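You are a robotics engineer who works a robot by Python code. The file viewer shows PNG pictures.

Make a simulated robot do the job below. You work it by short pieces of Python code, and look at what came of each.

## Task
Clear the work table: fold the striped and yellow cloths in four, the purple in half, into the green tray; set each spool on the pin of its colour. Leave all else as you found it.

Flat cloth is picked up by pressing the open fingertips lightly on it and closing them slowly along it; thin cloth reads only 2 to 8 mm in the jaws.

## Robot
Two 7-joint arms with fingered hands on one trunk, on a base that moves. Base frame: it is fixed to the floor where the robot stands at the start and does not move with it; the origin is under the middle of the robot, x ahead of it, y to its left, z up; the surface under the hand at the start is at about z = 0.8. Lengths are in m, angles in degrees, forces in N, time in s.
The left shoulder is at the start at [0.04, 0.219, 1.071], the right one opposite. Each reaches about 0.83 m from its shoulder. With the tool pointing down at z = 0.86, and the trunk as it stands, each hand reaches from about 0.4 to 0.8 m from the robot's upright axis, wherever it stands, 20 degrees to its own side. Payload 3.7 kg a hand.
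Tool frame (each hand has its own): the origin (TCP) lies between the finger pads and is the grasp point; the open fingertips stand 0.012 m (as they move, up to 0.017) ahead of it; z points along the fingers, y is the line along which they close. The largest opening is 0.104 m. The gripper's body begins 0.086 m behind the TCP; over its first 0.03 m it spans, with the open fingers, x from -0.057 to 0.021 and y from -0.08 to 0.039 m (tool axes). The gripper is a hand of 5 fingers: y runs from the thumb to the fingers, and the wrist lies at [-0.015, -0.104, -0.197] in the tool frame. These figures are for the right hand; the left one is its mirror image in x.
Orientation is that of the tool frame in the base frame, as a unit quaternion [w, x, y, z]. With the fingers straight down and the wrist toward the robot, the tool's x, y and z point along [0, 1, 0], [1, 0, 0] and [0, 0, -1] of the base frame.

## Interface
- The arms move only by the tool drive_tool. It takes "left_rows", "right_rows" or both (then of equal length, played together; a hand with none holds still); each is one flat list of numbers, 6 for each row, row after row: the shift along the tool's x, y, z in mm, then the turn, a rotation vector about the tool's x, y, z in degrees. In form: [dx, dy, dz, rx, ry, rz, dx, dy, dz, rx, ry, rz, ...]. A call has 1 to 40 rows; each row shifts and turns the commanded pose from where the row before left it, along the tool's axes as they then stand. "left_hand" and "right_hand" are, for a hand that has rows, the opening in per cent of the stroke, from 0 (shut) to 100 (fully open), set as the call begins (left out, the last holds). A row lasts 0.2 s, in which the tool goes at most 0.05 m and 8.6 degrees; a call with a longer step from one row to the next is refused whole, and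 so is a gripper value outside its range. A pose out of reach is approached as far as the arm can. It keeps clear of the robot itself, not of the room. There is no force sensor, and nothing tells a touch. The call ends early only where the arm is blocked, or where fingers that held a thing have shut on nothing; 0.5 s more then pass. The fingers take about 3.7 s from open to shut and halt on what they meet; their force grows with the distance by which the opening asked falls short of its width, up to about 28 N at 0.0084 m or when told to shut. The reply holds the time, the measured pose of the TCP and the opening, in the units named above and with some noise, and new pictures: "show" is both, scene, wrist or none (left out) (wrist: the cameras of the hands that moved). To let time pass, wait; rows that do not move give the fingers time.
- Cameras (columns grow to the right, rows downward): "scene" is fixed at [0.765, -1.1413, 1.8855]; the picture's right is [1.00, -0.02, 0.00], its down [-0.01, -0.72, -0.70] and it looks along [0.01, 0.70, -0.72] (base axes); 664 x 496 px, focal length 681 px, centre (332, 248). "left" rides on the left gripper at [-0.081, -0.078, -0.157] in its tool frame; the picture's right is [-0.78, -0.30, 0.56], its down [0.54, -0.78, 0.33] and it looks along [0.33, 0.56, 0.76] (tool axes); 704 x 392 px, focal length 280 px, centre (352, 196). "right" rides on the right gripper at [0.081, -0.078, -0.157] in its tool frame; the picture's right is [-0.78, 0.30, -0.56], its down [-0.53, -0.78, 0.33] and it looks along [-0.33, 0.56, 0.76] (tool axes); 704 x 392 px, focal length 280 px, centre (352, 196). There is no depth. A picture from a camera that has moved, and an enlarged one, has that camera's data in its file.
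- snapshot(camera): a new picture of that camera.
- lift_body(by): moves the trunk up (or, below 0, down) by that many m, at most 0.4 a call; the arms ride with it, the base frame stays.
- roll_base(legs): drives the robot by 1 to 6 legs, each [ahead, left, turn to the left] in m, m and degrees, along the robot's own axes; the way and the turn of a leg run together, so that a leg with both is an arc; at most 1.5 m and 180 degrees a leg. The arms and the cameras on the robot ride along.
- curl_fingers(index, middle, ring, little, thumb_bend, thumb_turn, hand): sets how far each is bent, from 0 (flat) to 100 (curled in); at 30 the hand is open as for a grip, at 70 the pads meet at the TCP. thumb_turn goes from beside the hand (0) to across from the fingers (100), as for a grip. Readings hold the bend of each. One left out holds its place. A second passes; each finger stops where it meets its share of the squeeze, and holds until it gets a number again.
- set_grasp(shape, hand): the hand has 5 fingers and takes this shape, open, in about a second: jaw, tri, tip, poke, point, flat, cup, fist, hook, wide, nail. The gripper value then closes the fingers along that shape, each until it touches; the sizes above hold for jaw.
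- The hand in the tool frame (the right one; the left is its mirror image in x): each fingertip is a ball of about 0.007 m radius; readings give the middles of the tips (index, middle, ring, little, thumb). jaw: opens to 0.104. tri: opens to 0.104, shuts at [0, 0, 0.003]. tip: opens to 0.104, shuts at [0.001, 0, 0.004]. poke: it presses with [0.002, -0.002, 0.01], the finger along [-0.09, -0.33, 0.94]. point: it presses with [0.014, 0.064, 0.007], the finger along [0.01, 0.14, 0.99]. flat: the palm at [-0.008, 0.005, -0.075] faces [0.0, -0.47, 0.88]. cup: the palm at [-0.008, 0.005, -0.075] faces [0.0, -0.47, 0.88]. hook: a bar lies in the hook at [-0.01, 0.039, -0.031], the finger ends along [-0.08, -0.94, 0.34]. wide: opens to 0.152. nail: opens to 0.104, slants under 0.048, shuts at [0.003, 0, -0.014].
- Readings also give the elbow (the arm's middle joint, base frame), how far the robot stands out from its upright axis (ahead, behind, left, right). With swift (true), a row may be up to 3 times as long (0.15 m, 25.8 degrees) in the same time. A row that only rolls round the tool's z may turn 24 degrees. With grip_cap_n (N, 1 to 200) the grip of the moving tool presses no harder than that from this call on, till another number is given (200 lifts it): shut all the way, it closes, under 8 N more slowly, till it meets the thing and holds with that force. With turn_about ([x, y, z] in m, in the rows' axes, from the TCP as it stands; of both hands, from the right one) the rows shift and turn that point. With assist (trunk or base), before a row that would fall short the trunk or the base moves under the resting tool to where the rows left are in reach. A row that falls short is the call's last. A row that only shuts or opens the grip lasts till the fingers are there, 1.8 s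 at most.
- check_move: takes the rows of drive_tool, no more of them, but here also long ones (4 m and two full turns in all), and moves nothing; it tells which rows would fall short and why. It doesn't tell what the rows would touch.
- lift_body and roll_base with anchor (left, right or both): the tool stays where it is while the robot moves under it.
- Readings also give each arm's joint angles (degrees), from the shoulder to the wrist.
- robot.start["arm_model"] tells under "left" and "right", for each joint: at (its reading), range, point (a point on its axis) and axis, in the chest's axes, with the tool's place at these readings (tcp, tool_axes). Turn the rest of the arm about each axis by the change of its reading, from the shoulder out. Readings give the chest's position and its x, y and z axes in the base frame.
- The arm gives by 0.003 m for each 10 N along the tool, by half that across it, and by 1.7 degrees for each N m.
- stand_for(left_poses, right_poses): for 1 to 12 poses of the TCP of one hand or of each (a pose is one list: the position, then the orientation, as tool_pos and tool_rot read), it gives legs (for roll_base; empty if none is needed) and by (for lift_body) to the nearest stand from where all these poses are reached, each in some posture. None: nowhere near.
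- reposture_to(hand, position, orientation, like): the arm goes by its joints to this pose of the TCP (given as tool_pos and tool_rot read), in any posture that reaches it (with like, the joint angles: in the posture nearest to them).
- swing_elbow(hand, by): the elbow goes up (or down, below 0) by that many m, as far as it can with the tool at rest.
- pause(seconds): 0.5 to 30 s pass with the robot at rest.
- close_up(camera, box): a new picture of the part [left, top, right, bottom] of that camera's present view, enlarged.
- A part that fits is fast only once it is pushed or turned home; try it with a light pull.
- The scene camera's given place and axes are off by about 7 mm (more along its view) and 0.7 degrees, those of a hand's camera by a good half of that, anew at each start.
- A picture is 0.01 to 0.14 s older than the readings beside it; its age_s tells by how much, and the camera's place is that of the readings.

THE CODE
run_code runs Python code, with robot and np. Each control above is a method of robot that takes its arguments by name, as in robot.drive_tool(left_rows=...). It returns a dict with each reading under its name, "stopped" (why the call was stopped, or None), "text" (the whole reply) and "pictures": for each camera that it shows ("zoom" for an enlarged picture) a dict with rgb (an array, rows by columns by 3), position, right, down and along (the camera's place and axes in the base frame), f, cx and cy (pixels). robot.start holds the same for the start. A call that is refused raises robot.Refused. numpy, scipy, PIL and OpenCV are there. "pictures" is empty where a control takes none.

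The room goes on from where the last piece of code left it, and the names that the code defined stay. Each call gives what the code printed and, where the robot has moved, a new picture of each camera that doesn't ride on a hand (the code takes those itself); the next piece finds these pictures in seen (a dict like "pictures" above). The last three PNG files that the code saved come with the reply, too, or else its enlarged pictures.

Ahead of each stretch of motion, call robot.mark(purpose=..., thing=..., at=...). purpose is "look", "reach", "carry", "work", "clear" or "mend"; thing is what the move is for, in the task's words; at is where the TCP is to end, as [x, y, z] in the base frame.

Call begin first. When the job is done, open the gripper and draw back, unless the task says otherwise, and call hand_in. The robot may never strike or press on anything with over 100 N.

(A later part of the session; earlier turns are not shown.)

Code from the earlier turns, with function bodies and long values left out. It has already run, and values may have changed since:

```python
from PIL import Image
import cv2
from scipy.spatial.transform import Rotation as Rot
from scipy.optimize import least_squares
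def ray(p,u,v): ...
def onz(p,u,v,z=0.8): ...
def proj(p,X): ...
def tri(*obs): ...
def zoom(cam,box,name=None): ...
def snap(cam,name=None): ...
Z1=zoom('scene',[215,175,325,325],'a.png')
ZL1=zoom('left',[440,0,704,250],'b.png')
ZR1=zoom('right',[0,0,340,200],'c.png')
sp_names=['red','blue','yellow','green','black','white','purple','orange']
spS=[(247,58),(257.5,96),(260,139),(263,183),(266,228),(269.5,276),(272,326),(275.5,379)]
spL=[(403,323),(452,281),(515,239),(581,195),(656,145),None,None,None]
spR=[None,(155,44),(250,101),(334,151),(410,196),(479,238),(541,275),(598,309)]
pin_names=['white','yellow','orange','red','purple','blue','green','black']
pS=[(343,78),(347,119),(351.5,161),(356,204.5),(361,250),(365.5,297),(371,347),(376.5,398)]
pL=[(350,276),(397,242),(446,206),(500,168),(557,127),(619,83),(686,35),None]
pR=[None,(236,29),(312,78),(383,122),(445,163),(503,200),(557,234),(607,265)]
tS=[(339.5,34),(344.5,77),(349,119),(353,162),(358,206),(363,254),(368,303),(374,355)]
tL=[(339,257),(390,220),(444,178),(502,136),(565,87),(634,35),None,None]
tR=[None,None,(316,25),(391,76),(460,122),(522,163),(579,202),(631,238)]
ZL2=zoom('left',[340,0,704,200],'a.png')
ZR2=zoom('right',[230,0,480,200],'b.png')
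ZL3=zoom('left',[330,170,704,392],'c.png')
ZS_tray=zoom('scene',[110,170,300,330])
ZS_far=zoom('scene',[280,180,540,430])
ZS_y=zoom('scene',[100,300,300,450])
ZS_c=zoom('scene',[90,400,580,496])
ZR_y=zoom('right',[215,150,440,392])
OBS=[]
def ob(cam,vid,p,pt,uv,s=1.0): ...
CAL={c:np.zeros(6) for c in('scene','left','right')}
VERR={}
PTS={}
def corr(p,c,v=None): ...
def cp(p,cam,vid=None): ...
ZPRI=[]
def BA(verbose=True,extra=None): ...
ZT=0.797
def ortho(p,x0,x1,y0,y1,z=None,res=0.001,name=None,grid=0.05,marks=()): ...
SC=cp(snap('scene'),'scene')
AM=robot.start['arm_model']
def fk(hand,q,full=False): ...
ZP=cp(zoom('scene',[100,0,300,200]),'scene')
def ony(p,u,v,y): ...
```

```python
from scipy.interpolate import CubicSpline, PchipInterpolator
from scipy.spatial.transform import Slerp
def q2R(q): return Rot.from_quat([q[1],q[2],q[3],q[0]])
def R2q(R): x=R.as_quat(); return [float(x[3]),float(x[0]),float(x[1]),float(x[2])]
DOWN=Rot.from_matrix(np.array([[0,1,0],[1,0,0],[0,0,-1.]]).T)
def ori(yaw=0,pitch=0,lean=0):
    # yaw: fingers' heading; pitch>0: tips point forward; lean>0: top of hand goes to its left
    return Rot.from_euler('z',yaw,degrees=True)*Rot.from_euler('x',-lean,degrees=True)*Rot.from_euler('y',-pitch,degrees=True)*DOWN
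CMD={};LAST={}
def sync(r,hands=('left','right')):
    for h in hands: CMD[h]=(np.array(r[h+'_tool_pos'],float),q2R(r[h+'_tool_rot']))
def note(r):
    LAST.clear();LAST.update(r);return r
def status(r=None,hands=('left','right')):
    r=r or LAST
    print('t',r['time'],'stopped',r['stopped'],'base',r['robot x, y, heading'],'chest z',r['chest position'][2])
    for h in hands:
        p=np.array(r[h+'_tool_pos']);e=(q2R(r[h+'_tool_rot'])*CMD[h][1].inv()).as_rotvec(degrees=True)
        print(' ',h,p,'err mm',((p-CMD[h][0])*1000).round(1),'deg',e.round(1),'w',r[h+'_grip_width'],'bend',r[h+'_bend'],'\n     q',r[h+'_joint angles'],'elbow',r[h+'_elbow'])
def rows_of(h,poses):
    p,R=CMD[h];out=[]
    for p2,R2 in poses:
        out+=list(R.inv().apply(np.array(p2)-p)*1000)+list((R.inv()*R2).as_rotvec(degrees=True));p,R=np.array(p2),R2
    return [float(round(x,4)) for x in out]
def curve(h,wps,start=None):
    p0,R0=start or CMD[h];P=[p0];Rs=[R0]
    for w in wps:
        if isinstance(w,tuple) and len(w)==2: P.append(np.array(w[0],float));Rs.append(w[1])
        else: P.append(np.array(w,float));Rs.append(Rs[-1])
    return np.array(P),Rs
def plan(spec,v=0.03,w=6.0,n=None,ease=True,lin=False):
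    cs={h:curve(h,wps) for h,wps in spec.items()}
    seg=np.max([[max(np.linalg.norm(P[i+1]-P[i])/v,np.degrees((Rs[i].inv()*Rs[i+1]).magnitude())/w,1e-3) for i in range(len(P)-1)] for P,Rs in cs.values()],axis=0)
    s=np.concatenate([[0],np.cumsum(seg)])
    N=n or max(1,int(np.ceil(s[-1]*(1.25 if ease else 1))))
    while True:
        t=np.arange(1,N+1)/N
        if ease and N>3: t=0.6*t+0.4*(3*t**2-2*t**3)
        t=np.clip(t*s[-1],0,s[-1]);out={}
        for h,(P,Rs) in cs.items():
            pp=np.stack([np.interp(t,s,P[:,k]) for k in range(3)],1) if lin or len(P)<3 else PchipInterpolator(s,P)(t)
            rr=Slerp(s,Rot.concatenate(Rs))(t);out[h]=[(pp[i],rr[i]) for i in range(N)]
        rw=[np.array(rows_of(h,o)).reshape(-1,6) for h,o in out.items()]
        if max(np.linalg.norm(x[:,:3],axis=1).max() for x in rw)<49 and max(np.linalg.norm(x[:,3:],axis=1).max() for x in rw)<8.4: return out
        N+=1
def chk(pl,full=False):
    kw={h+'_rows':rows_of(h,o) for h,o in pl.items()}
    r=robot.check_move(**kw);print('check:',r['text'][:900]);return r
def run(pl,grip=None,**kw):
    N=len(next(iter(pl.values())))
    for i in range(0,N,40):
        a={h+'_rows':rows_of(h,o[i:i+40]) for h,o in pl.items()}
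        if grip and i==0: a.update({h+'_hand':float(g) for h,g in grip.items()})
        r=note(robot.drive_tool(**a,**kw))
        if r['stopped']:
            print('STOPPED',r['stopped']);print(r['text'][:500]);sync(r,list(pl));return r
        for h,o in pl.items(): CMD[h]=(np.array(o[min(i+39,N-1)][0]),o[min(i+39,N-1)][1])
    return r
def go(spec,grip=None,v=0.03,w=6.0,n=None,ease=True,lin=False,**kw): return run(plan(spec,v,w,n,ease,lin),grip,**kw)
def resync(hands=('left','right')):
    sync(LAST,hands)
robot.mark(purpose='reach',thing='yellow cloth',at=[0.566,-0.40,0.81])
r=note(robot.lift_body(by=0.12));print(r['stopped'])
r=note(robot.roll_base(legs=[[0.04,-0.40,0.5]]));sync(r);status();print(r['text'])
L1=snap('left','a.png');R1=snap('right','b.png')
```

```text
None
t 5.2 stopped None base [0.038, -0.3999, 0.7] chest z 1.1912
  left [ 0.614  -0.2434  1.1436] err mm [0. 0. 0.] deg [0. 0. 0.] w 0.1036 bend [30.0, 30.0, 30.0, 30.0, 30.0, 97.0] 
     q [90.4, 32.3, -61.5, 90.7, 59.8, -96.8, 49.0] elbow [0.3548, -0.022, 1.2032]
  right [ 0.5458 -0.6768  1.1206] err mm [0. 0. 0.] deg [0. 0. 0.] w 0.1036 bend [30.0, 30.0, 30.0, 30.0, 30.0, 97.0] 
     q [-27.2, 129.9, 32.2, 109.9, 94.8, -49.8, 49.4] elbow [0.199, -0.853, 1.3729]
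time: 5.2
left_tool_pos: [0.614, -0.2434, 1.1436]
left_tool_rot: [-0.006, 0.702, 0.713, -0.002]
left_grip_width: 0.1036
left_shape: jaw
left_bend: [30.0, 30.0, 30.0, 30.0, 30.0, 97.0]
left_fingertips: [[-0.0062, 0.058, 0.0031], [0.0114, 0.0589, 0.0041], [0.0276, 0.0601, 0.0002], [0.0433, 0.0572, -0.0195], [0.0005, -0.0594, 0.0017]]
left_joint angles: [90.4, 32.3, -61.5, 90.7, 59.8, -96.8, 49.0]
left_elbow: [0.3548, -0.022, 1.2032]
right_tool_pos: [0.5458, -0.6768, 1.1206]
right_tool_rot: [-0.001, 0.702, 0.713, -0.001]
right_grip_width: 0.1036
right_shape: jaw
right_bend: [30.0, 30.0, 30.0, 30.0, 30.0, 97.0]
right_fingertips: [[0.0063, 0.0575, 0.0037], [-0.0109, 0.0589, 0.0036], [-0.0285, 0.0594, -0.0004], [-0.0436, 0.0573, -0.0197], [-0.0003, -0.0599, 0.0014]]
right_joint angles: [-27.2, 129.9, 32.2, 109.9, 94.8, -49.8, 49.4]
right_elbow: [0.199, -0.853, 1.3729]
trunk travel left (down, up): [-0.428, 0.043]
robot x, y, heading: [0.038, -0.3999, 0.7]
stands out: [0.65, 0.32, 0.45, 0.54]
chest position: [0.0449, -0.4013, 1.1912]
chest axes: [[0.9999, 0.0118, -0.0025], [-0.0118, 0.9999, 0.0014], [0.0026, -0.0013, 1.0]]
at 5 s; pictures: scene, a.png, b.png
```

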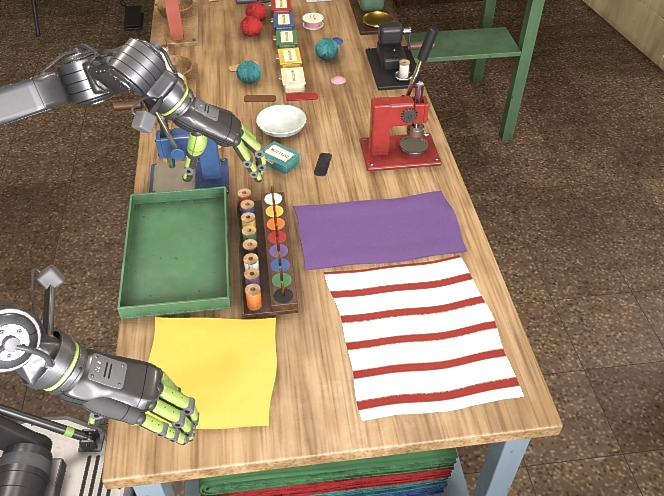

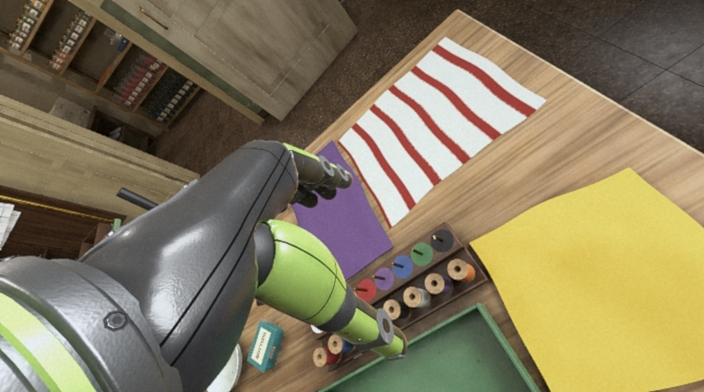

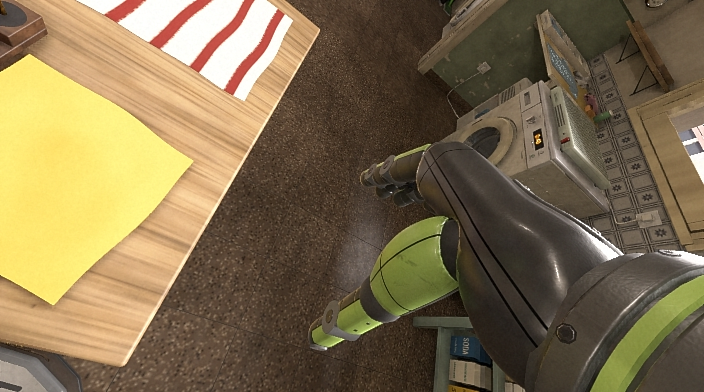

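```python
ZL4=zoom('left',[290,170,560,392],'a.png');ZR4=zoom('right',[0,0,340,392],'b.png');ZL5=zoom('left',[320,0,704,260],'c.png')
print(onz(cp(R1,'right'),413,322,0),onz(cp(R1,'right'),420,72,0),onz(cp(R1,'right'),470,322,0.3))
```

```text
[ 0.9147 -1.7963  0.    ] [ 3.0257 -1.3112  0.    ] [ 0.9583 -1.894   0.3   ]
at 5 s; pictures: a.png, b.png, c.png
```

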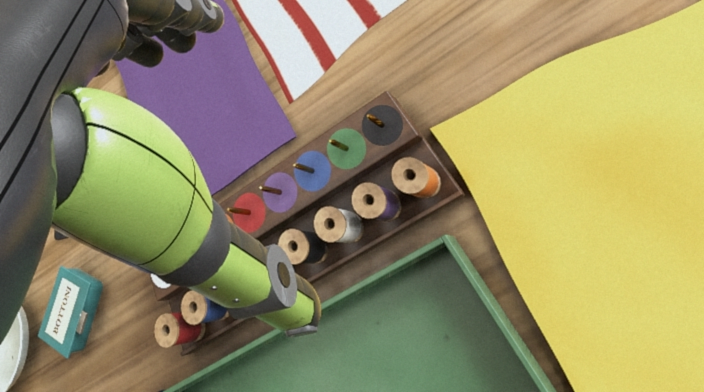

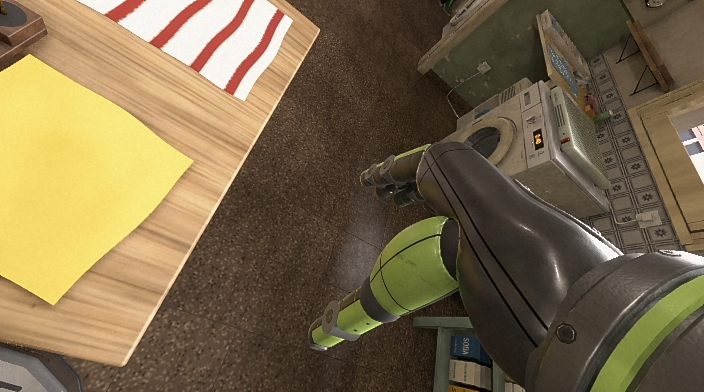

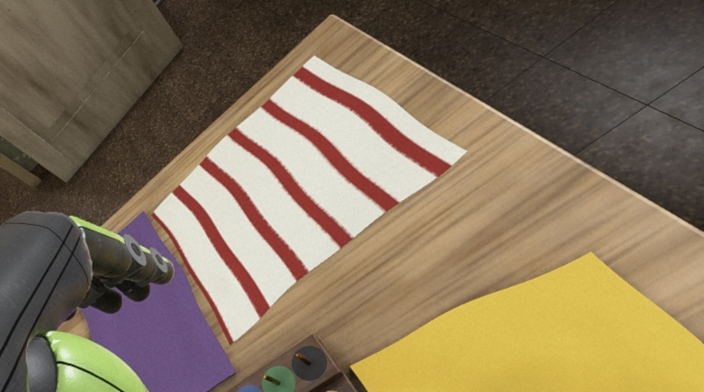

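```python
for n,uv in dict(sp_orange=(410,175),sp_purple=(369,200),sp_white=(330,223),sp_black=(293,246),sp_red=(166,330),sp_blue=(193,307),disc_black=(382,124),disc_green=(346,148),disc_blue=(312,171),disc_purple=(279,191),c_yFL=(430,129),c_sNL=(290,103),c_pNR=(296,138),tray_FR=(451,235),rack_FR=(387,91)).items(): ob('left','L1',ZL4,n,uv,1.2)
for n,uv in dict(c_sFR=(315,55),c_sNR=(467,152),c_sFL=(152,213),c_yFR=(591,252),t_FR=(333,15)).items(): ob('left','L1',ZL5,n,uv,1.2)
for n,uv in dict(c_yFL=(30,54),c_yFR=(194,160),c_yNR=(53,305),c_sNR=(244,100),c_sFR=(292,19),t_FR=(319,28),t_NR=(124,366)).items(): ob('right','R1',R1,n,uv,0.8)
ob('scene','S',ZS_y,'c_yFR',(560,416));ob('scene','S',ZS_far,'c_sNR',(237,477));ob('scene','S',ZS_far,'c_sFL',(432,150));ob('scene','S',ZS_c,'t_NR',(16,475),2)
h=BA()
for n,P in PTS.items():
    if n[:2] in('c_','t_') or n[:4] in('tray','rack'): print(n,P)
SC=cp(snap('scene'),'scene')
OL=ori(yaw=-8,lean=5);OR=ori(yaw=8,lean=-5)
pl=plan({'left':[([0.575,-0.30,0.93],OL),([0.568,-0.315,0.86],OL),([0.568,-0.315,0.812],OL)],'right':[([0.56,-0.51,0.93],OR),([0.566,-0.485,0.86],OR),([0.566,-0.485,0.812],OR)]})
chk(pl);
```

```text
rms 0.45188568319814265 heights [0.798  0.8561 0.8291 0.8684]
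scene [ 0.9601 -0.9401 10.8601] [0.161  0.7119 0.2019]
left [-1.5931 -1.3236 -0.5832] [ 0.523  -0.2595 -0.3538]
right [-0.242   3.1489  0.6178] [-0.2183 -0.2482 -0.2846]
L0 [0.8338 0.1987 0.176 ] [ 0.0583 -0.0541  0.004 ]
L1 [-0.0162  0.0147  0.7113] [-0.0793 -0.1298  0.0371]
R0 [-0.2136  0.1922 -0.2944] [0.0053 0.0672 0.0162]
R1 [-0.7466 -0.8889 -0.3466] [-0.0139  0.0711  0.034 ]
out L1 tray_FR [-3.8835 -0.0428]
c_pFL [1.0724 0.0992 0.8   ]
c_pNL [0.7185 0.0524 0.8006]
c_pNR [ 0.7456 -0.1474  0.7998]
c_sFR [ 1.1433 -0.4705  0.8002]
c_sNL [ 0.7852 -0.1549  0.7985]
c_yFL [ 0.686  -0.2786  0.8006]
c_yNL [ 0.4438 -0.2706  0.8003]
c_yNR [ 0.438  -0.51    0.7997]
rack_FL [0.6959 0.0745 0.8266]
rack_FR [ 0.7299 -0.2634  0.8274]
t_FR [ 1.1974 -0.53    0.7974]
tray_FL [0.5593 0.0952 0.8293]
tray_FR [ 0.5931 -0.2481  0.8302]
tray_NR [ 0.3761 -0.2694  0.8311]
c_sFL [ 1.0843 -0.115   0.8   ]
c_sNR [ 0.8449 -0.5121  0.7998]
c_yFR [ 0.6805 -0.5184  0.8   ]
t_NR [ 0.4066 -0.6108  0.7979]
check: right hand would fall short: row 11, 12, 13, 14, 15, 16 (row 11: joint 1, 2 at its end (1 is at the shoulder); short by 0.024 m and 0.0 degrees; another posture of the arm reaches the last pose; with assist the robot looks for a place from which the rows are in reach)
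left fingertips at the last pose, as now bent (base frame): [[0.624, -0.328, 0.811], [0.627, -0.312, 0.808], [0.63, -0.295, 0.811], [0.63, -0.278, 0.828], [0.509, -0.306, 0.811]]
right fingertips at the last pose, as now bent (base frame): [[0.622, -0.47, 0.811], [0.625, -0.486, 0.809], [0.628, -0.503, 0.811], [0.628, -0.52, 0.829], [0.507, -0.492, 0.811]]
at 5 s; pictures: scene
```

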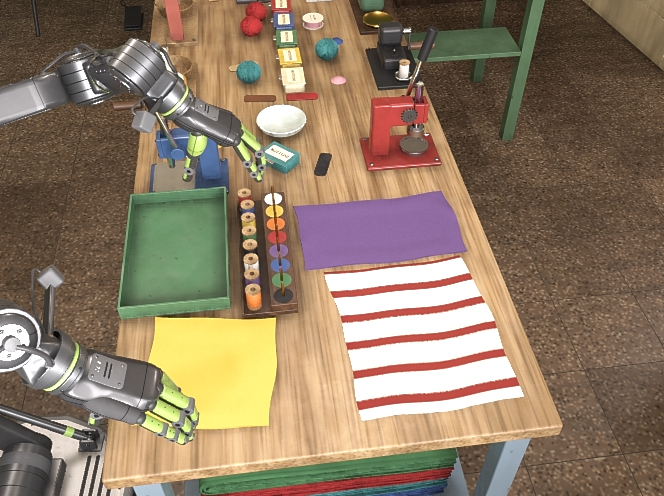

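```python
def chest(r=None):
    r=r or LAST; return np.array(r['chest position']),np.array(r['chest axes']).T
def chest_at(x,y,hd,z): return np.array([x,y,z]),Rot.from_euler('z',hd,degrees=True).as_matrix()
def ik(h,p,R,q0,ch=None,elbow_z=None,wq=1e-4):
    c,A=ch or chest();pl_=A.T@(np.array(p)-c);Rl=A.T@R.as_matrix()
    rg=np.array(AM[h]['range']);q0=np.clip(np.array(q0,float),rg[:,0]+.1,rg[:,1]-.1)
    def f(q):
        t,T,pts=fk(h,q,True)
        r=list((t-pl_)*10)+list(Rot.from_matrix(T@Rl.T).as_rotvec()*2)+list((q-q0)*wq)
        if elbow_z is not None: r.append(((c+A@pts[3])[2]-elbow_z)*1)
        return r
    s=least_squares(f,q0,bounds=(rg[:,0],rg[:,1]));t,T,pts=fk(h,s.x,True)
    return s.x,np.linalg.norm(t-pl_)+0.2*Rot.from_matrix(T@Rl.T).magnitude(),c+A@pts[3]
for cz in (1.19,1.11):
  ch=chest_at(0.045,-0.401,0.7,cz)
  for ez in (0.95,1.0,1.05,1.1,1.15,1.2,1.25):
    q,e,el=ik('right',[0.566,-0.485,0.812],OR,[70,30,-60,70,60,-80,50],ch,elbow_z=ez,wq=1e-6);print(cz,ez,q.round(0),round(e,4),el.round(3))
```

```text
1.19 0.95 [ 33.  24. -45.  98.  20. -72.  41.] 0.0 [ 0.26  -0.731  0.95 ]
1.19 1.0 [ 45.  31. -64.  98.  27. -67.  55.] 0.0 [ 0.292 -0.767  1.   ]
1.19 1.05 [ 58.  35. -81.  98.  32. -61.  67.] 0.0 [ 0.32  -0.782  1.05 ]
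1.19 1.1 [ 71.  35. -99.  98.  35. -54.  78.] 0.0 [ 0.344 -0.781  1.1  ]
1.19 1.15 [  83.   32. -116.   98.   36.  -47.   90.] 0.0 [ 0.364 -0.766  1.15 ]
1.19 1.2 [  94.   25. -133.   98.   36.  -40.  105.] 0.0 [ 0.381 -0.735  1.2  ]
1.19 1.25 [ 102.   16. -147.   98.   32.  -33.  123.] 0.0001 [ 0.391 -0.691  1.242]
1.11 0.95 [ 52.  33. -60. 105.  34. -77.  55.] 0.0 [ 0.312 -0.774  0.95 ]
1.11 1.0 [ 64.  37. -76. 105.  40. -70.  64.] 0.0 [ 0.329 -0.79   1.   ]
1.11 1.05 [ 77.  38. -93. 105.  44. -63.  73.] 0.0 [ 0.344 -0.794  1.05 ]
1.11 1.1 [  89.   36. -108.  105.   47.  -55.   82.] 0.0 [ 0.356 -0.786  1.1  ]
1.11 1.15 [ 100.   31. -124.  105.   48.  -47.   91.] 0.0 [ 0.365 -0.766  1.15 ]
1.11 1.2 [ 110.   24. -138.  105.   48.  -37.  104.] 0.0 [ 0.37 -0.73  1.2 ]
1.11 1.25 [ 115.   17. -147.  105.   45.  -31.  115.] 0.0003 [ 0.37  -0.699  1.228]
at 5 s; pictures: none, as the robot has not moved
```

```python
tgt=[0.562,-0.52,0.96]
qg,e,el=ik('right',tgt,OR,[85,33,-90,100,45,-65,70],elbow_z=1.14,wq=1e-6);print(qg,e,el)
c,A=chest();q0=np.array(LAST['right_joint angles'])
path=np.array([c+A@fk('right',q0+(qg-q0)*t)[0] for t in np.linspace(0,1,9)]);print(path)
robot.mark(purpose='reach',thing='yellow cloth',at=[0.566,-0.485,0.815])
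r=note(robot.reposture_to(hand='right',position=tgt,orientation=R2q(OR),like=[float(x) for x in qg]));sync(r,['right']);status()
pl=plan({'left':[([0.575,-0.305,0.93],OL),([0.568,-0.315,0.86],OL),([0.568,-0.315,0.812],OL)],'right':[([0.564,-0.50,0.90],OR),([0.566,-0.485,0.85],OR),([0.566,-0.485,0.812],OR)]})
chk(pl);
R2=snap('right','a.png')
```

```text
[ 76.8757  44.3003 -80.3771 110.0481  51.4348 -70.5453  63.3438] 1.9187019866613695e-10 [ 0.3231 -0.8239  1.14  ]
[[ 0.5438 -0.6766  1.1219]
 [ 0.5282 -0.7761  1.1198]
 [ 0.5061 -0.8348  1.0883]
 [ 0.495  -0.8472  1.0389]
 [ 0.501  -0.8163  0.9897]
 [ 0.5193 -0.7528  0.9552]
 [ 0.5396 -0.6718  0.9414]
 [ 0.5541 -0.5896  0.9453]
 [ 0.562  -0.52    0.96  ]]
t 9.9 stopped None base [0.038, -0.3999, 0.7] chest z 1.1912
  left [ 0.6139 -0.2417  1.1437] err mm [-0.1  1.7  0.1] deg [-0.2 -0.   0.1] w 0.1036 bend [30.0, 30.0, 30.0, 30.0, 30.0, 97.0] 
     q [90.4, 32.4, -61.5, 90.9, 59.8, -96.8, 49.1] elbow [0.3548, -0.022, 1.2032]
  right [ 0.562  -0.5199  0.96  ] err mm [0. 0. 0.] deg [0. 0. 0.] w 0.1036 bend [30.0, 30.0, 30.0, 30.0, 30.0, 97.0] 
     q [75.0, 44.3, -77.6, 110.5, 51.1, -72.1, 62.3] elbow [0.321, -0.8232, 1.1332]
check: every row is in reach
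left fingertips at the last pose, as now bent (base frame): [[0.624, -0.328, 0.811], [0.627, -0.312, 0.808], [0.631, -0.295, 0.811], [0.63, -0.278, 0.828], [0.509, -0.306, 0.811]]
right fingertips at the last pose, as now bent (base frame): [[0.623, -0.471, 0.81], [0.626, -0.488, 0.807], [0.629, -0.505, 0.81], [0.629, -0.522, 0.827], [0.508, -0.493, 0.81]]
at 10 s; pictures: scene, a.png
```

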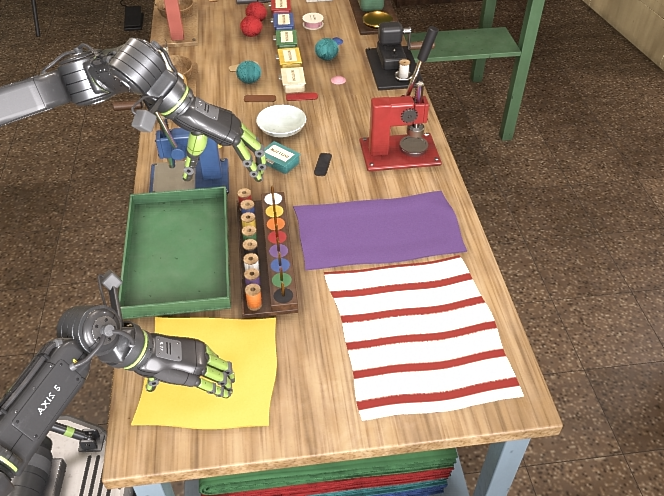

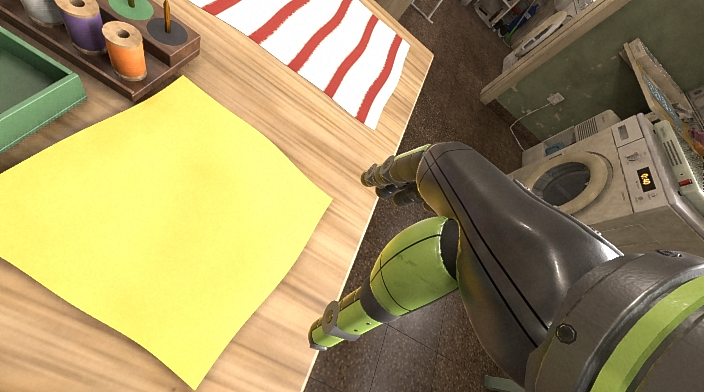

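```python
GL=np.array([0.565,-0.316]);GR=np.array([0.560,-0.484])
pl=plan({'left':[([0.572,-0.308,0.93],OL),([*GL,0.865],OL),([*GL,0.828],OL)],'right':[([0.561,-0.50,0.90],OR),([*GR,0.855],OR),([*GR,0.828],OR)]})
robot.mark(purpose='reach',thing='yellow cloth',at=[0.562,-0.40,0.816])
r=run(pl,grip={'left':62,'right':62});status()
def tips(h,r=None):
    r=r or LAST;return np.array(r[h+'_tool_pos'])+q2R(r[h+'_tool_rot']).apply(np.array(r[h+'_fingertips']))
for h in('left','right'): print(r[h+'_fingertips']);print(tips(h))
L3=snap('left','a.png');R3=snap('right','b.png');zoom('scene',[60,230,340,450],'c.png');
```

```text
t 13.9 stopped None base [0.038, -0.3999, 0.7] chest z 1.1915
  left [ 0.565  -0.3147  0.8298] err mm [0.  1.3 1.8] deg [-0.2 -0.  -0. ] w 0.0626 bend [46.0, 46.0, 45.0, 48.0, 46.0, 99.0] 
     q [55.3, 33.3, -74.9, 99.0, 31.9, -64.6, 61.8] elbow [0.307, -0.0189, 1.0399]
  right [ 0.5602 -0.4846  0.8277] err mm [ 0.2 -0.6 -0.3] deg [ 0.1 -0.2 -0.1] w 0.0648 bend [46.0, 45.0, 45.0, 47.0, 45.0, 99.0] 
     q [61.7, 36.4, -84.5, 101.2, 32.8, -61.8, 69.8] elbow [0.3229, -0.7879, 1.067]
[[-0.0058, 0.0391, 0.004], [0.0111, 0.0398, 0.004], [0.0271, 0.0396, 0.0006], [0.0414, 0.0363, -0.011], [-0.0002, -0.0402, 0.0029]]
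[[ 0.6029 -0.3262  0.8264]
 [ 0.6059 -0.3097  0.8248]
 [ 0.608  -0.2936  0.8268]
 [ 0.6068 -0.278   0.837 ]
 [ 0.5251 -0.3095  0.8269]]
[[0.0057, 0.0394, 0.0041], [-0.0114, 0.0392, 0.0042], [-0.0259, 0.0402, 0.0002], [-0.0412, 0.0373, -0.0111], [0.0, -0.0396, 0.0032]]
[[ 0.5984 -0.4732  0.8242]
 [ 0.6006 -0.4901  0.8226]
 [ 0.6036 -0.5046  0.8254]
 [ 0.6029 -0.5211  0.8353]
 [ 0.5209 -0.4897  0.8244]]
at 14 s; pictures: scene, a.png, b.png, c.png
```

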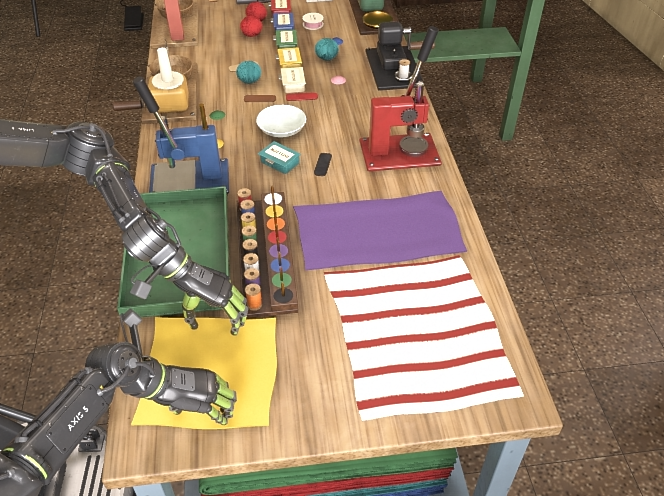

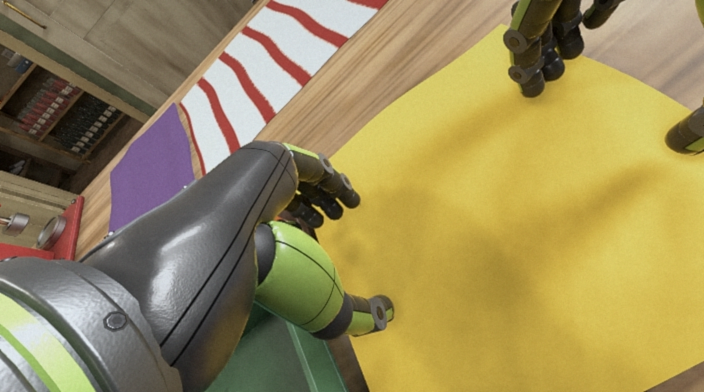

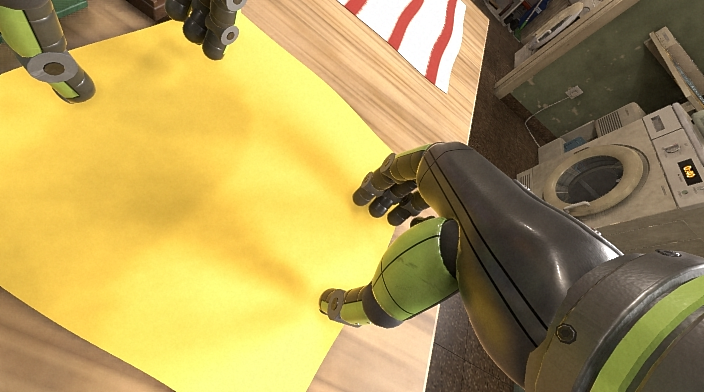

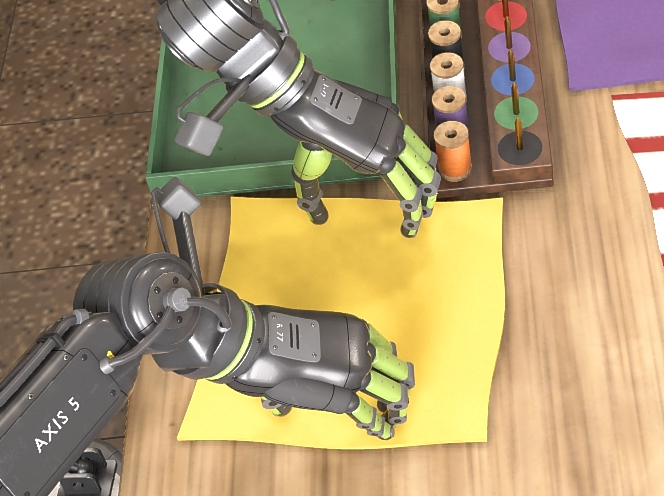

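```python
def pos(h): return np.array(LAST[h+'_tool_pos'])
def shift(h,d): return (CMD[h][0]+np.array(d,float),CMD[h][1])
CMD['left']=(pos('left'),CMD['left'][1]);CMD['right']=(pos('right'),CMD['right'][1])
r=go({'left':[shift('left',[0,0,0.8165-pos('left')[2]])],'right':[shift('right',[0,0,0.8165-pos('right')[2]])]},n=2);status()
done={'left':False,'right':False}
for i in range(6):
    sp={h:[shift(h,[0,0,-0.002])] for h in done if not done[h]}
    if not sp: break
    r=go(sp,n=1)
    for h in sp:
        e=(pos(h)-CMD[h][0])*1000;print(h,'cmd z %.4f'%CMD[h][0][2],'err',e.round(1),r[h+'_bend'],r[h+'_grip_width'],np.array(r[h+'_fingertips'])[:,2])
        if e[2]>1.1: done[h]=True
status()
snap('left','a.png');snap('right','b.png');
```

```text
t 14.7 stopped None base [0.038, -0.3999, 0.7] chest z 1.1915
  left [ 0.5639 -0.3153  0.8158] err mm [-1.1 -0.6 -0.7] deg [-0.1  0.1 -0.1] w 0.0626 bend [46.0, 46.0, 45.0, 48.0, 46.0, 99.0] 
     q [54.0, 32.7, -75.3, 97.4, 30.5, -63.1, 61.9] elbow [0.3049, -0.022, 1.0331]
  right [ 0.5605 -0.4843  0.8192] err mm [0.3 0.3 2.7] deg [ 0.1 -0.4 -0.1] w 0.0648 bend [46.0, 46.0, 45.0, 47.0, 44.0, 99.0] 
     q [60.6, 36.1, -84.6, 100.2, 31.4, -60.7, 70.1] elbow [0.321, -0.7859, 1.062]
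left cmd z 0.8145 err [-0.7 -0.1 -0.4] [46.0, 46.0, 45.0, 48.0, 46.0, 99.0] 0.0626 [ 0.004   0.004   0.0006 -0.011   0.0029]
right cmd z 0.8145 err [1.1 0.5 4.4] [46.0, 46.0, 45.0, 47.0, 44.0, 99.0] 0.0648 [ 0.0041  0.0034  0.0002 -0.0111  0.0035]
left cmd z 0.8125 err [-1.3 -0.3  0.4] [46.0, 46.0, 45.0, 48.0, 46.0, 99.0] 0.0626 [ 0.004   0.004   0.0006 -0.011   0.0029]
left cmd z 0.8105 err [-1.2 -0.6  1. ] [46.0, 45.0, 45.0, 48.0, 46.0, 100.0] 0.0626 [ 0.004   0.004   0.0006 -0.011   0.0029]
left cmd z 0.8085 err [-0.3 -0.6  2.1] [46.0, 46.0, 45.0, 48.0, 46.0, 99.0] 0.063 [ 0.004   0.0033  0.0006 -0.011   0.0026]
t 17.5 stopped None base [0.038, -0.3999, 0.7] chest z 1.1916
  left [ 0.5647 -0.3153  0.8106] err mm [-0.3 -0.6  2.1] deg [-0.1 -0.3 -0.1] w 0.063 bend [46.0, 46.0, 45.0, 48.0, 46.0, 99.0] 
     q [53.5, 32.4, -75.3, 96.5, 29.9, -62.2, 61.8] elbow [0.3041, -0.024, 1.0309]
  right [ 0.561  -0.4837  0.819 ] err mm [0.8 0.9 4.5] deg [ 0.2 -0.7 -0.2] w 0.064 bend [45.0, 44.0, 45.0, 47.0, 46.0, 100.0] 
     q [60.6, 35.9, -84.6, 99.9, 31.2, -60.6, 70.1] elbow [0.321, -0.785, 1.0621]
at 17 s; pictures: scene, a.png, b.png
```

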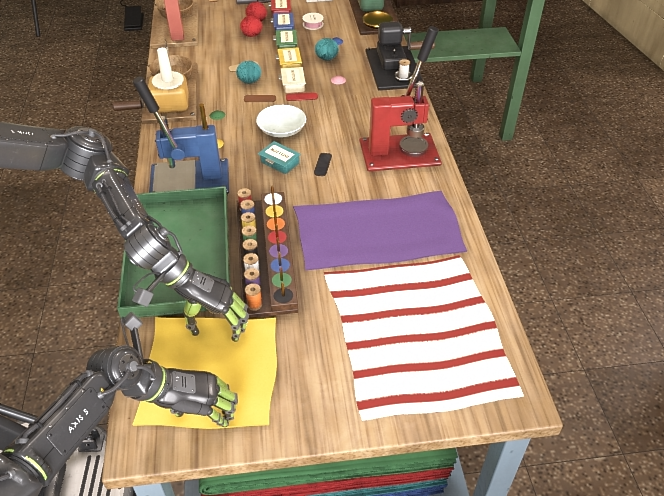

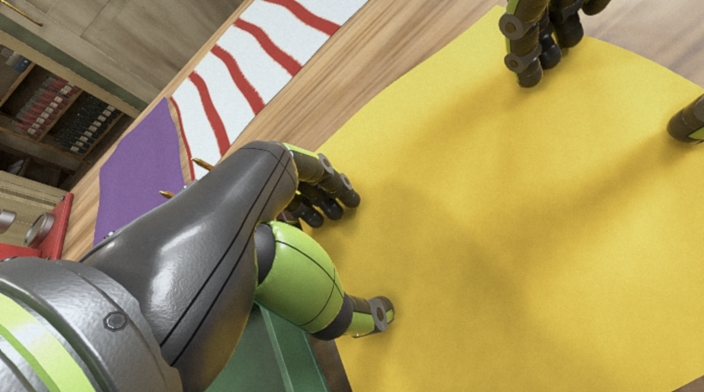

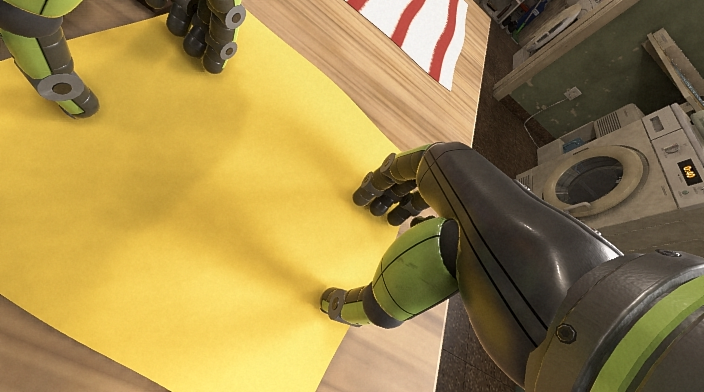

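```python
OL=ori(yaw=-8,lean=5,pitch=1.2);OR=ori(yaw=8,lean=-5,pitch=1.0)
robot.mark(purpose='work',thing='yellow cloth',at=[0.562,-0.40,0.814])
r=go({'left':[([*CMD['left'][0][:2],0.8088],OL)],'right':[([*CMD['right'][0][:2],0.8162],OR)]},n=6,grip={'left':30,'right':30});status()
snap('left','a.png');snap('right','b.png');zoom('scene',[90,260,310,440],'c.png');
```

```text
t 19.2 stopped None base [0.038, -0.3999, 0.7] chest z 1.1912
  left [ 0.5644 -0.3157  0.8099] err mm [-0.6 -1.   1.1] deg [-0.1 -0.1 -0.1] w 0.0213 bend [67.0, 64.0, 66.0, 66.0, 63.0, 100.0] 
     q [52.7, 32.8, -75.3, 97.6, 27.7, -61.9, 63.0] elbow [0.301, -0.0221, 1.0282]
  right [ 0.5611 -0.4841  0.8182] err mm [0.9 0.5 2. ] deg [ 0.1 -0.3 -0. ] w 0.0206 bend [66.0, 63.0, 65.0, 65.0, 64.0, 100.0] 
     q [60.1, 36.2, -84.6, 100.5, 29.9, -60.5, 70.8] elbow [0.3201, -0.7871, 1.0601]
at 20 s; pictures: scene, a.png, b.png, c.png
```

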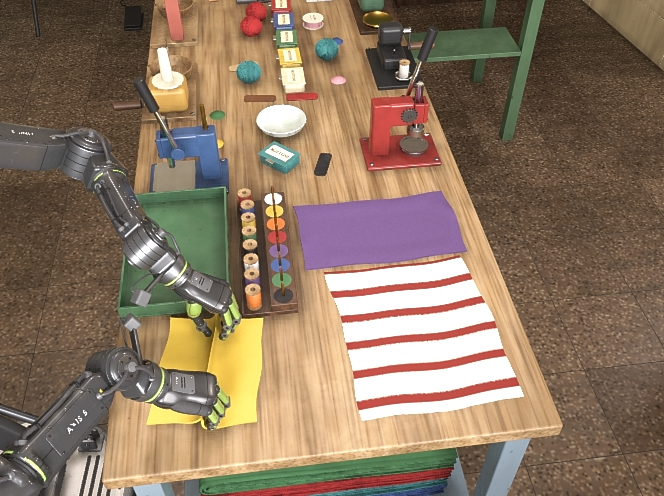

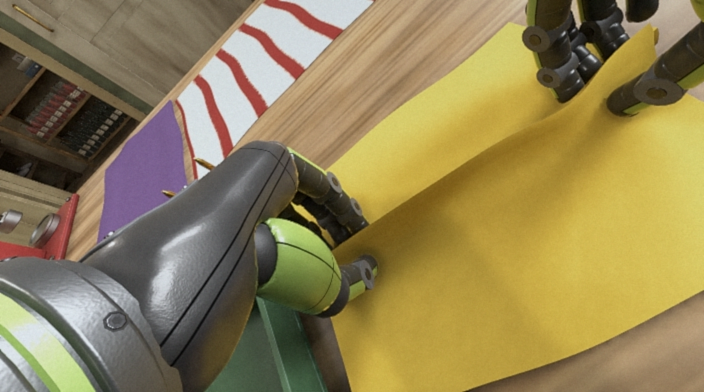

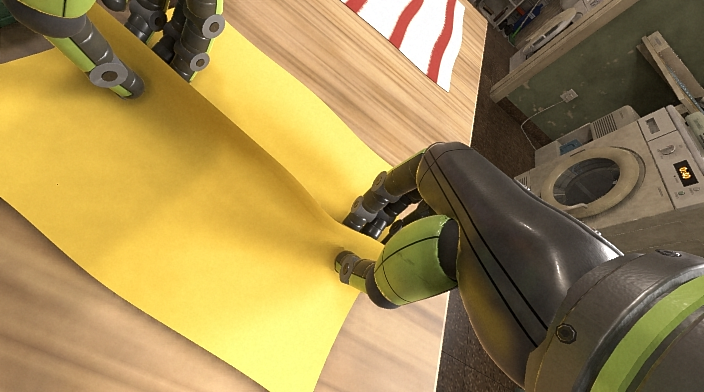

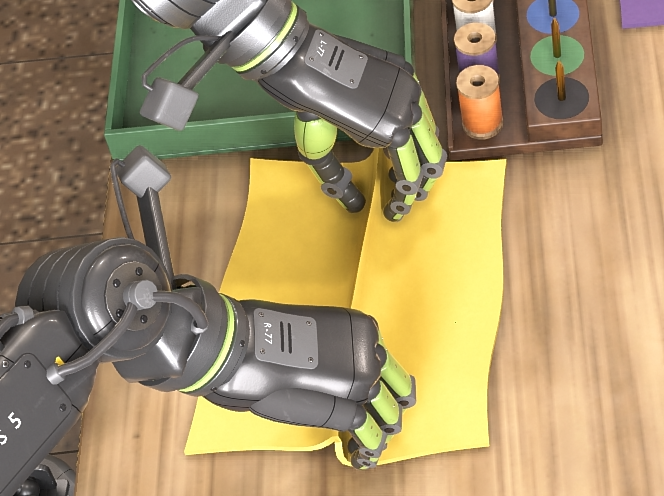

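```python
r=go({'left':[CMD['left']],'right':[CMD['right']]},n=5,grip={'left':0,'right':0});status()
for h in('left','right'): print(r[h+'_fingertips'])
DZ={'left':-0.0035,'right':0.0040}   # told z minus mean z at touch
robot.mark(purpose='work',thing='yellow cloth',at=[0.575,-0.41,0.925])
r=go({'left':[([0.565,-0.318,0.86],OL),([0.580,-0.326,0.925+DZ['left']],OL)],'right':[([0.560,-0.486,0.8675],OR),([0.575,-0.494,0.925+DZ['right']],OR)]},v=0.018);status()
snap('left','a.png');snap('right','b.png');zoom('scene',[90,230,330,440],'c.png');
```

```text
t 21.5 stopped None base [0.038, -0.3999, 0.7] chest z 1.1913
  left [ 0.5642 -0.316   0.8102] err mm [-0.8 -1.3  1.4] deg [-0.1 -0.1 -0.1] w 0.007 bend [67.0, 69.0, 71.0, 71.0, 67.0, 100.0] 
     q [52.7, 32.8, -75.3, 97.6, 27.8, -61.9, 63.0] elbow [0.301, -0.0221, 1.0282]
  right [ 0.5609 -0.484   0.8186] err mm [0.7 0.6 2.4] deg [-0.  -0.3 -0. ] w 0.0066 bend [67.0, 69.0, 69.0, 70.0, 68.0, 100.0] 
     q [60.1, 36.1, -84.6, 100.4, 30.0, -60.6, 70.7] elbow [0.32, -0.786, 1.0601]
[[-0.0016, 0.0108, 0.0043], [0.0114, 0.0092, 0.0031], [0.0268, 0.0046, 0.0], [0.0427, 0.0066, -0.012], [0.0001, -0.006, 0.0005]]
[[0.001, 0.0116, 0.0038], [-0.0114, 0.0108, 0.0023], [-0.0279, 0.0081, 0.0013], [-0.0413, 0.0074, -0.0117], [-0.0006, -0.008, 0.0009]]
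t 24.2 stopped None base [0.038, -0.3999, 0.7] chest z 1.1906
  left [ 0.5793 -0.3259  0.9205] err mm [-0.7  0.1 -1. ] deg [-0.1 -0.1  0. ] w 0.0 bend [66.0, 69.0, 71.0, 72.0, 69.0, 100.0] 
     q [63.8, 32.0, -70.2, 102.7, 39.5, -74.4, 59.9] elbow [0.331, -0.0249, 1.074]
  right [ 0.5746 -0.4944  0.9292] err mm [-0.4 -0.4  0.2] deg [-0.1 -0.1 -0.1] w 0.0059 bend [66.0, 70.0, 70.0, 71.0, 68.0, 100.0] 
     q [71.4, 39.2, -78.9, 106.5, 44.5, -70.2, 64.8] elbow [0.333, -0.7998, 1.113]
at 25 s; pictures: scene, a.png, b.png, c.png
```

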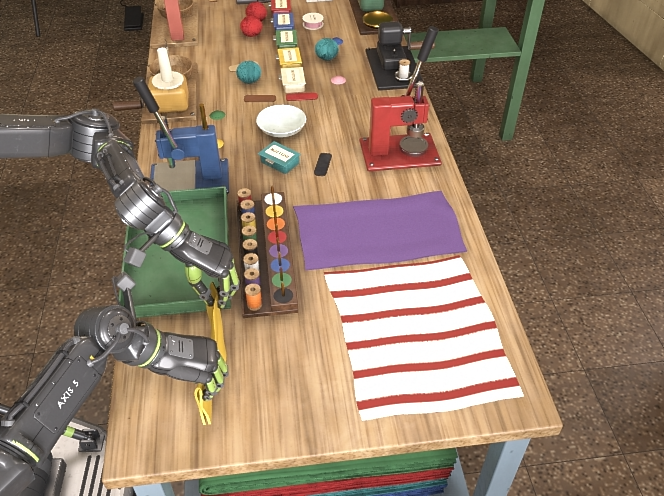

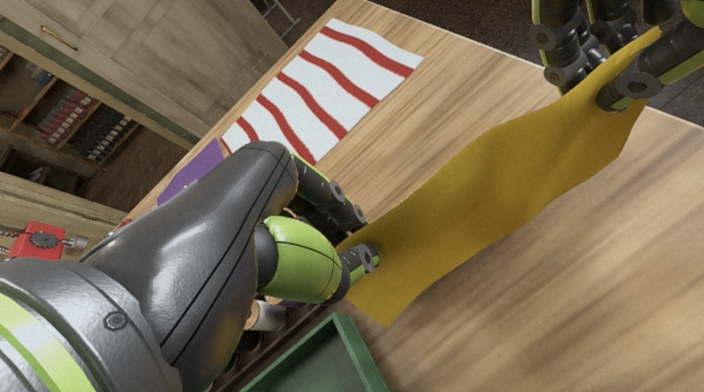

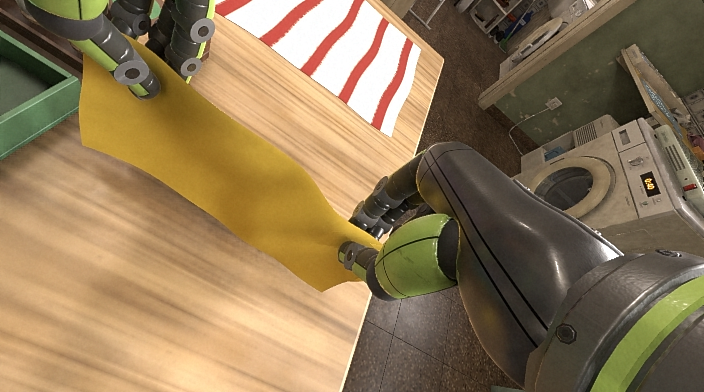

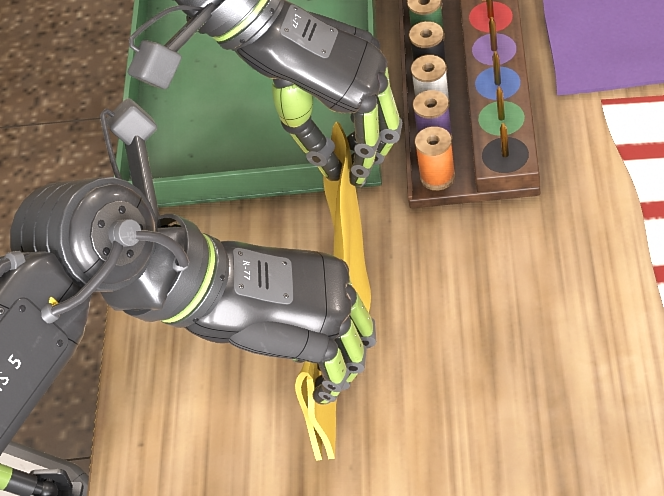

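```python
def two(pts,half,yawc=0,toe=8,lean=5,dz=None):
    # pts: (x,y,z,pitch) of the middle between the hands
    dz=dz or DZ;out={'left':[],'right':[]}
    v=np.array([-np.sin(np.radians(yawc)),np.cos(np.radians(yawc)),0])
    for x,y,z,pt in pts:
        for h,s in(('left',1),('right',-1)):
            out[h].append((np.array([x,y,z+dz[h]])+s*half*v,ori(yaw=yawc-s*toe,lean=s*lean,pitch=pt)))
    return out
pl=plan(two([(0.605,-0.424,0.908,2),(0.592,-0.425,0.885,6),(0.56,-0.425,0.857,12),(0.525,-0.425,0.832,16),(0.508,-0.425,0.826,16)],0.084,yawc=-1.5),v=0.014)
chk(pl)
robot.mark(purpose='work',thing='yellow cloth',at=[0.508,-0.425,0.826])
r=run(pl);status()
snap('left','a.png');snap('right','b.png');zoom('scene',[70,260,330,470],'c.png');
```

```text
check: every row is in reach
left fingertips at the last pose, as now bent (base frame): [[0.519, -0.349, 0.82], [0.52, -0.331, 0.819], [0.515, -0.315, 0.819], [0.515, -0.298, 0.83], [0.502, -0.345, 0.818]]
right fingertips at the last pose, as now bent (base frame): [[0.517, -0.505, 0.83], [0.517, -0.519, 0.829], [0.516, -0.536, 0.829], [0.514, -0.551, 0.84], [0.5, -0.508, 0.827]]
t 28.8 stopped None base [0.038, -0.3999, 0.7] chest z 1.1903
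  left [ 0.5097 -0.3415  0.8219] err mm [-0.5 -0.5 -0.6] deg [-0.2 -0.2  0. ] w 0.0 bend [65.0, 69.0, 71.0, 72.0, 69.0, 100.0] 
     q [43.3, 35.6, -78.5, 114.1, -0.7, -66.4, 78.6] elbow [0.265, -0.009, 0.998]
  right [ 0.5056 -0.509   0.8305] err mm [-0.2 -0.   0.5] deg [-0.2 -0.4 -0. ] w 0.001 bend [65.0, 69.0, 70.0, 71.0, 69.0, 100.0] 
     q [48.4, 45.9, -84.3, 119.8, -0.2, -66.1, 86.4] elbow [0.2639, -0.8299, 1.0361]
at 29 s; pictures: scene, a.png, b.png, c.png
```

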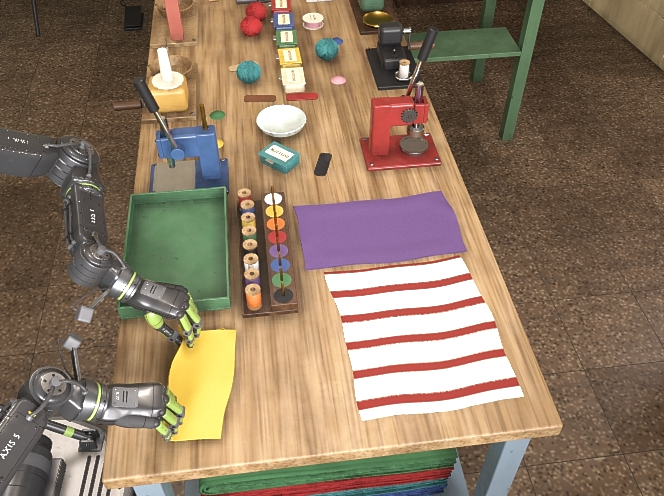

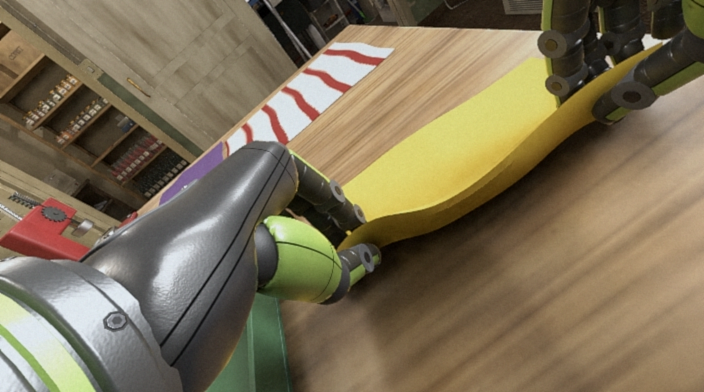

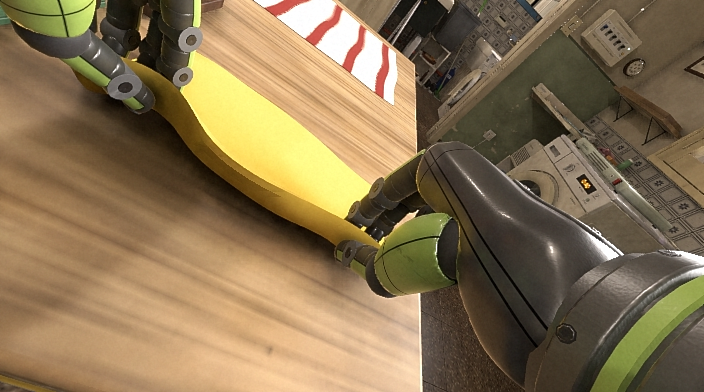

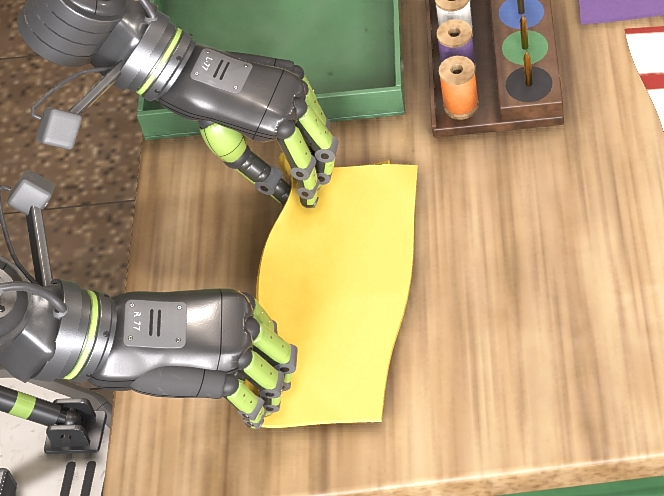

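```python
robot.mark(purpose='clear',thing='yellow cloth',at=[0.485,-0.425,0.90])
sp=two([(0.503,-0.425,0.829,14),(0.492,-0.425,0.836,10),(0.484,-0.425,0.85,6)],0.084,yawc=-1.5)
r=go(sp,n=7,grip={'left':50,'right':50});
# left hand rises out of the way; right hand rises
r=go({'left':[([0.485,-0.33,0.90],ori(-8,3,5)),([0.50,-0.26,0.98],ori(0,0,0))],'right':[([0.483,-0.515,0.89],ori(10,3,-5)),([0.49,-0.53,0.93],ori(25,0,0))]},v=0.03);status()
snap('left','a.png');snap('right','b.png');ZY=zoom('scene',[130,300,290,460],'c.png');
```

```text
t 32.8 stopped None base [0.038, -0.3999, 0.7] chest z 1.1912
  left [ 0.4988 -0.2595  0.9791] err mm [-1.2  0.5 -0.9] deg [-0.1  0.1  0.2] w 0.0522 bend [50.0, 50.0, 50.0, 50.0, 50.0, 100.0] 
     q [65.0, 42.4, -64.0, 124.6, 43.5, -95.3, 68.6] elbow [0.304, 0.023, 1.0962]
  right [ 0.4896 -0.5297  0.9309] err mm [-0.4  0.3  0.9] deg [ 0.2 -0.3 -0.3] w 0.0518 bend [50.0, 50.0, 50.0, 50.0, 50.0, 100.0] 
     q [70.5, 53.0, -80.4, 124.2, 48.6, -66.3, 51.7] elbow [0.283, -0.858, 1.126]
at 33 s; pictures: scene, a.png, b.png, c.png
```

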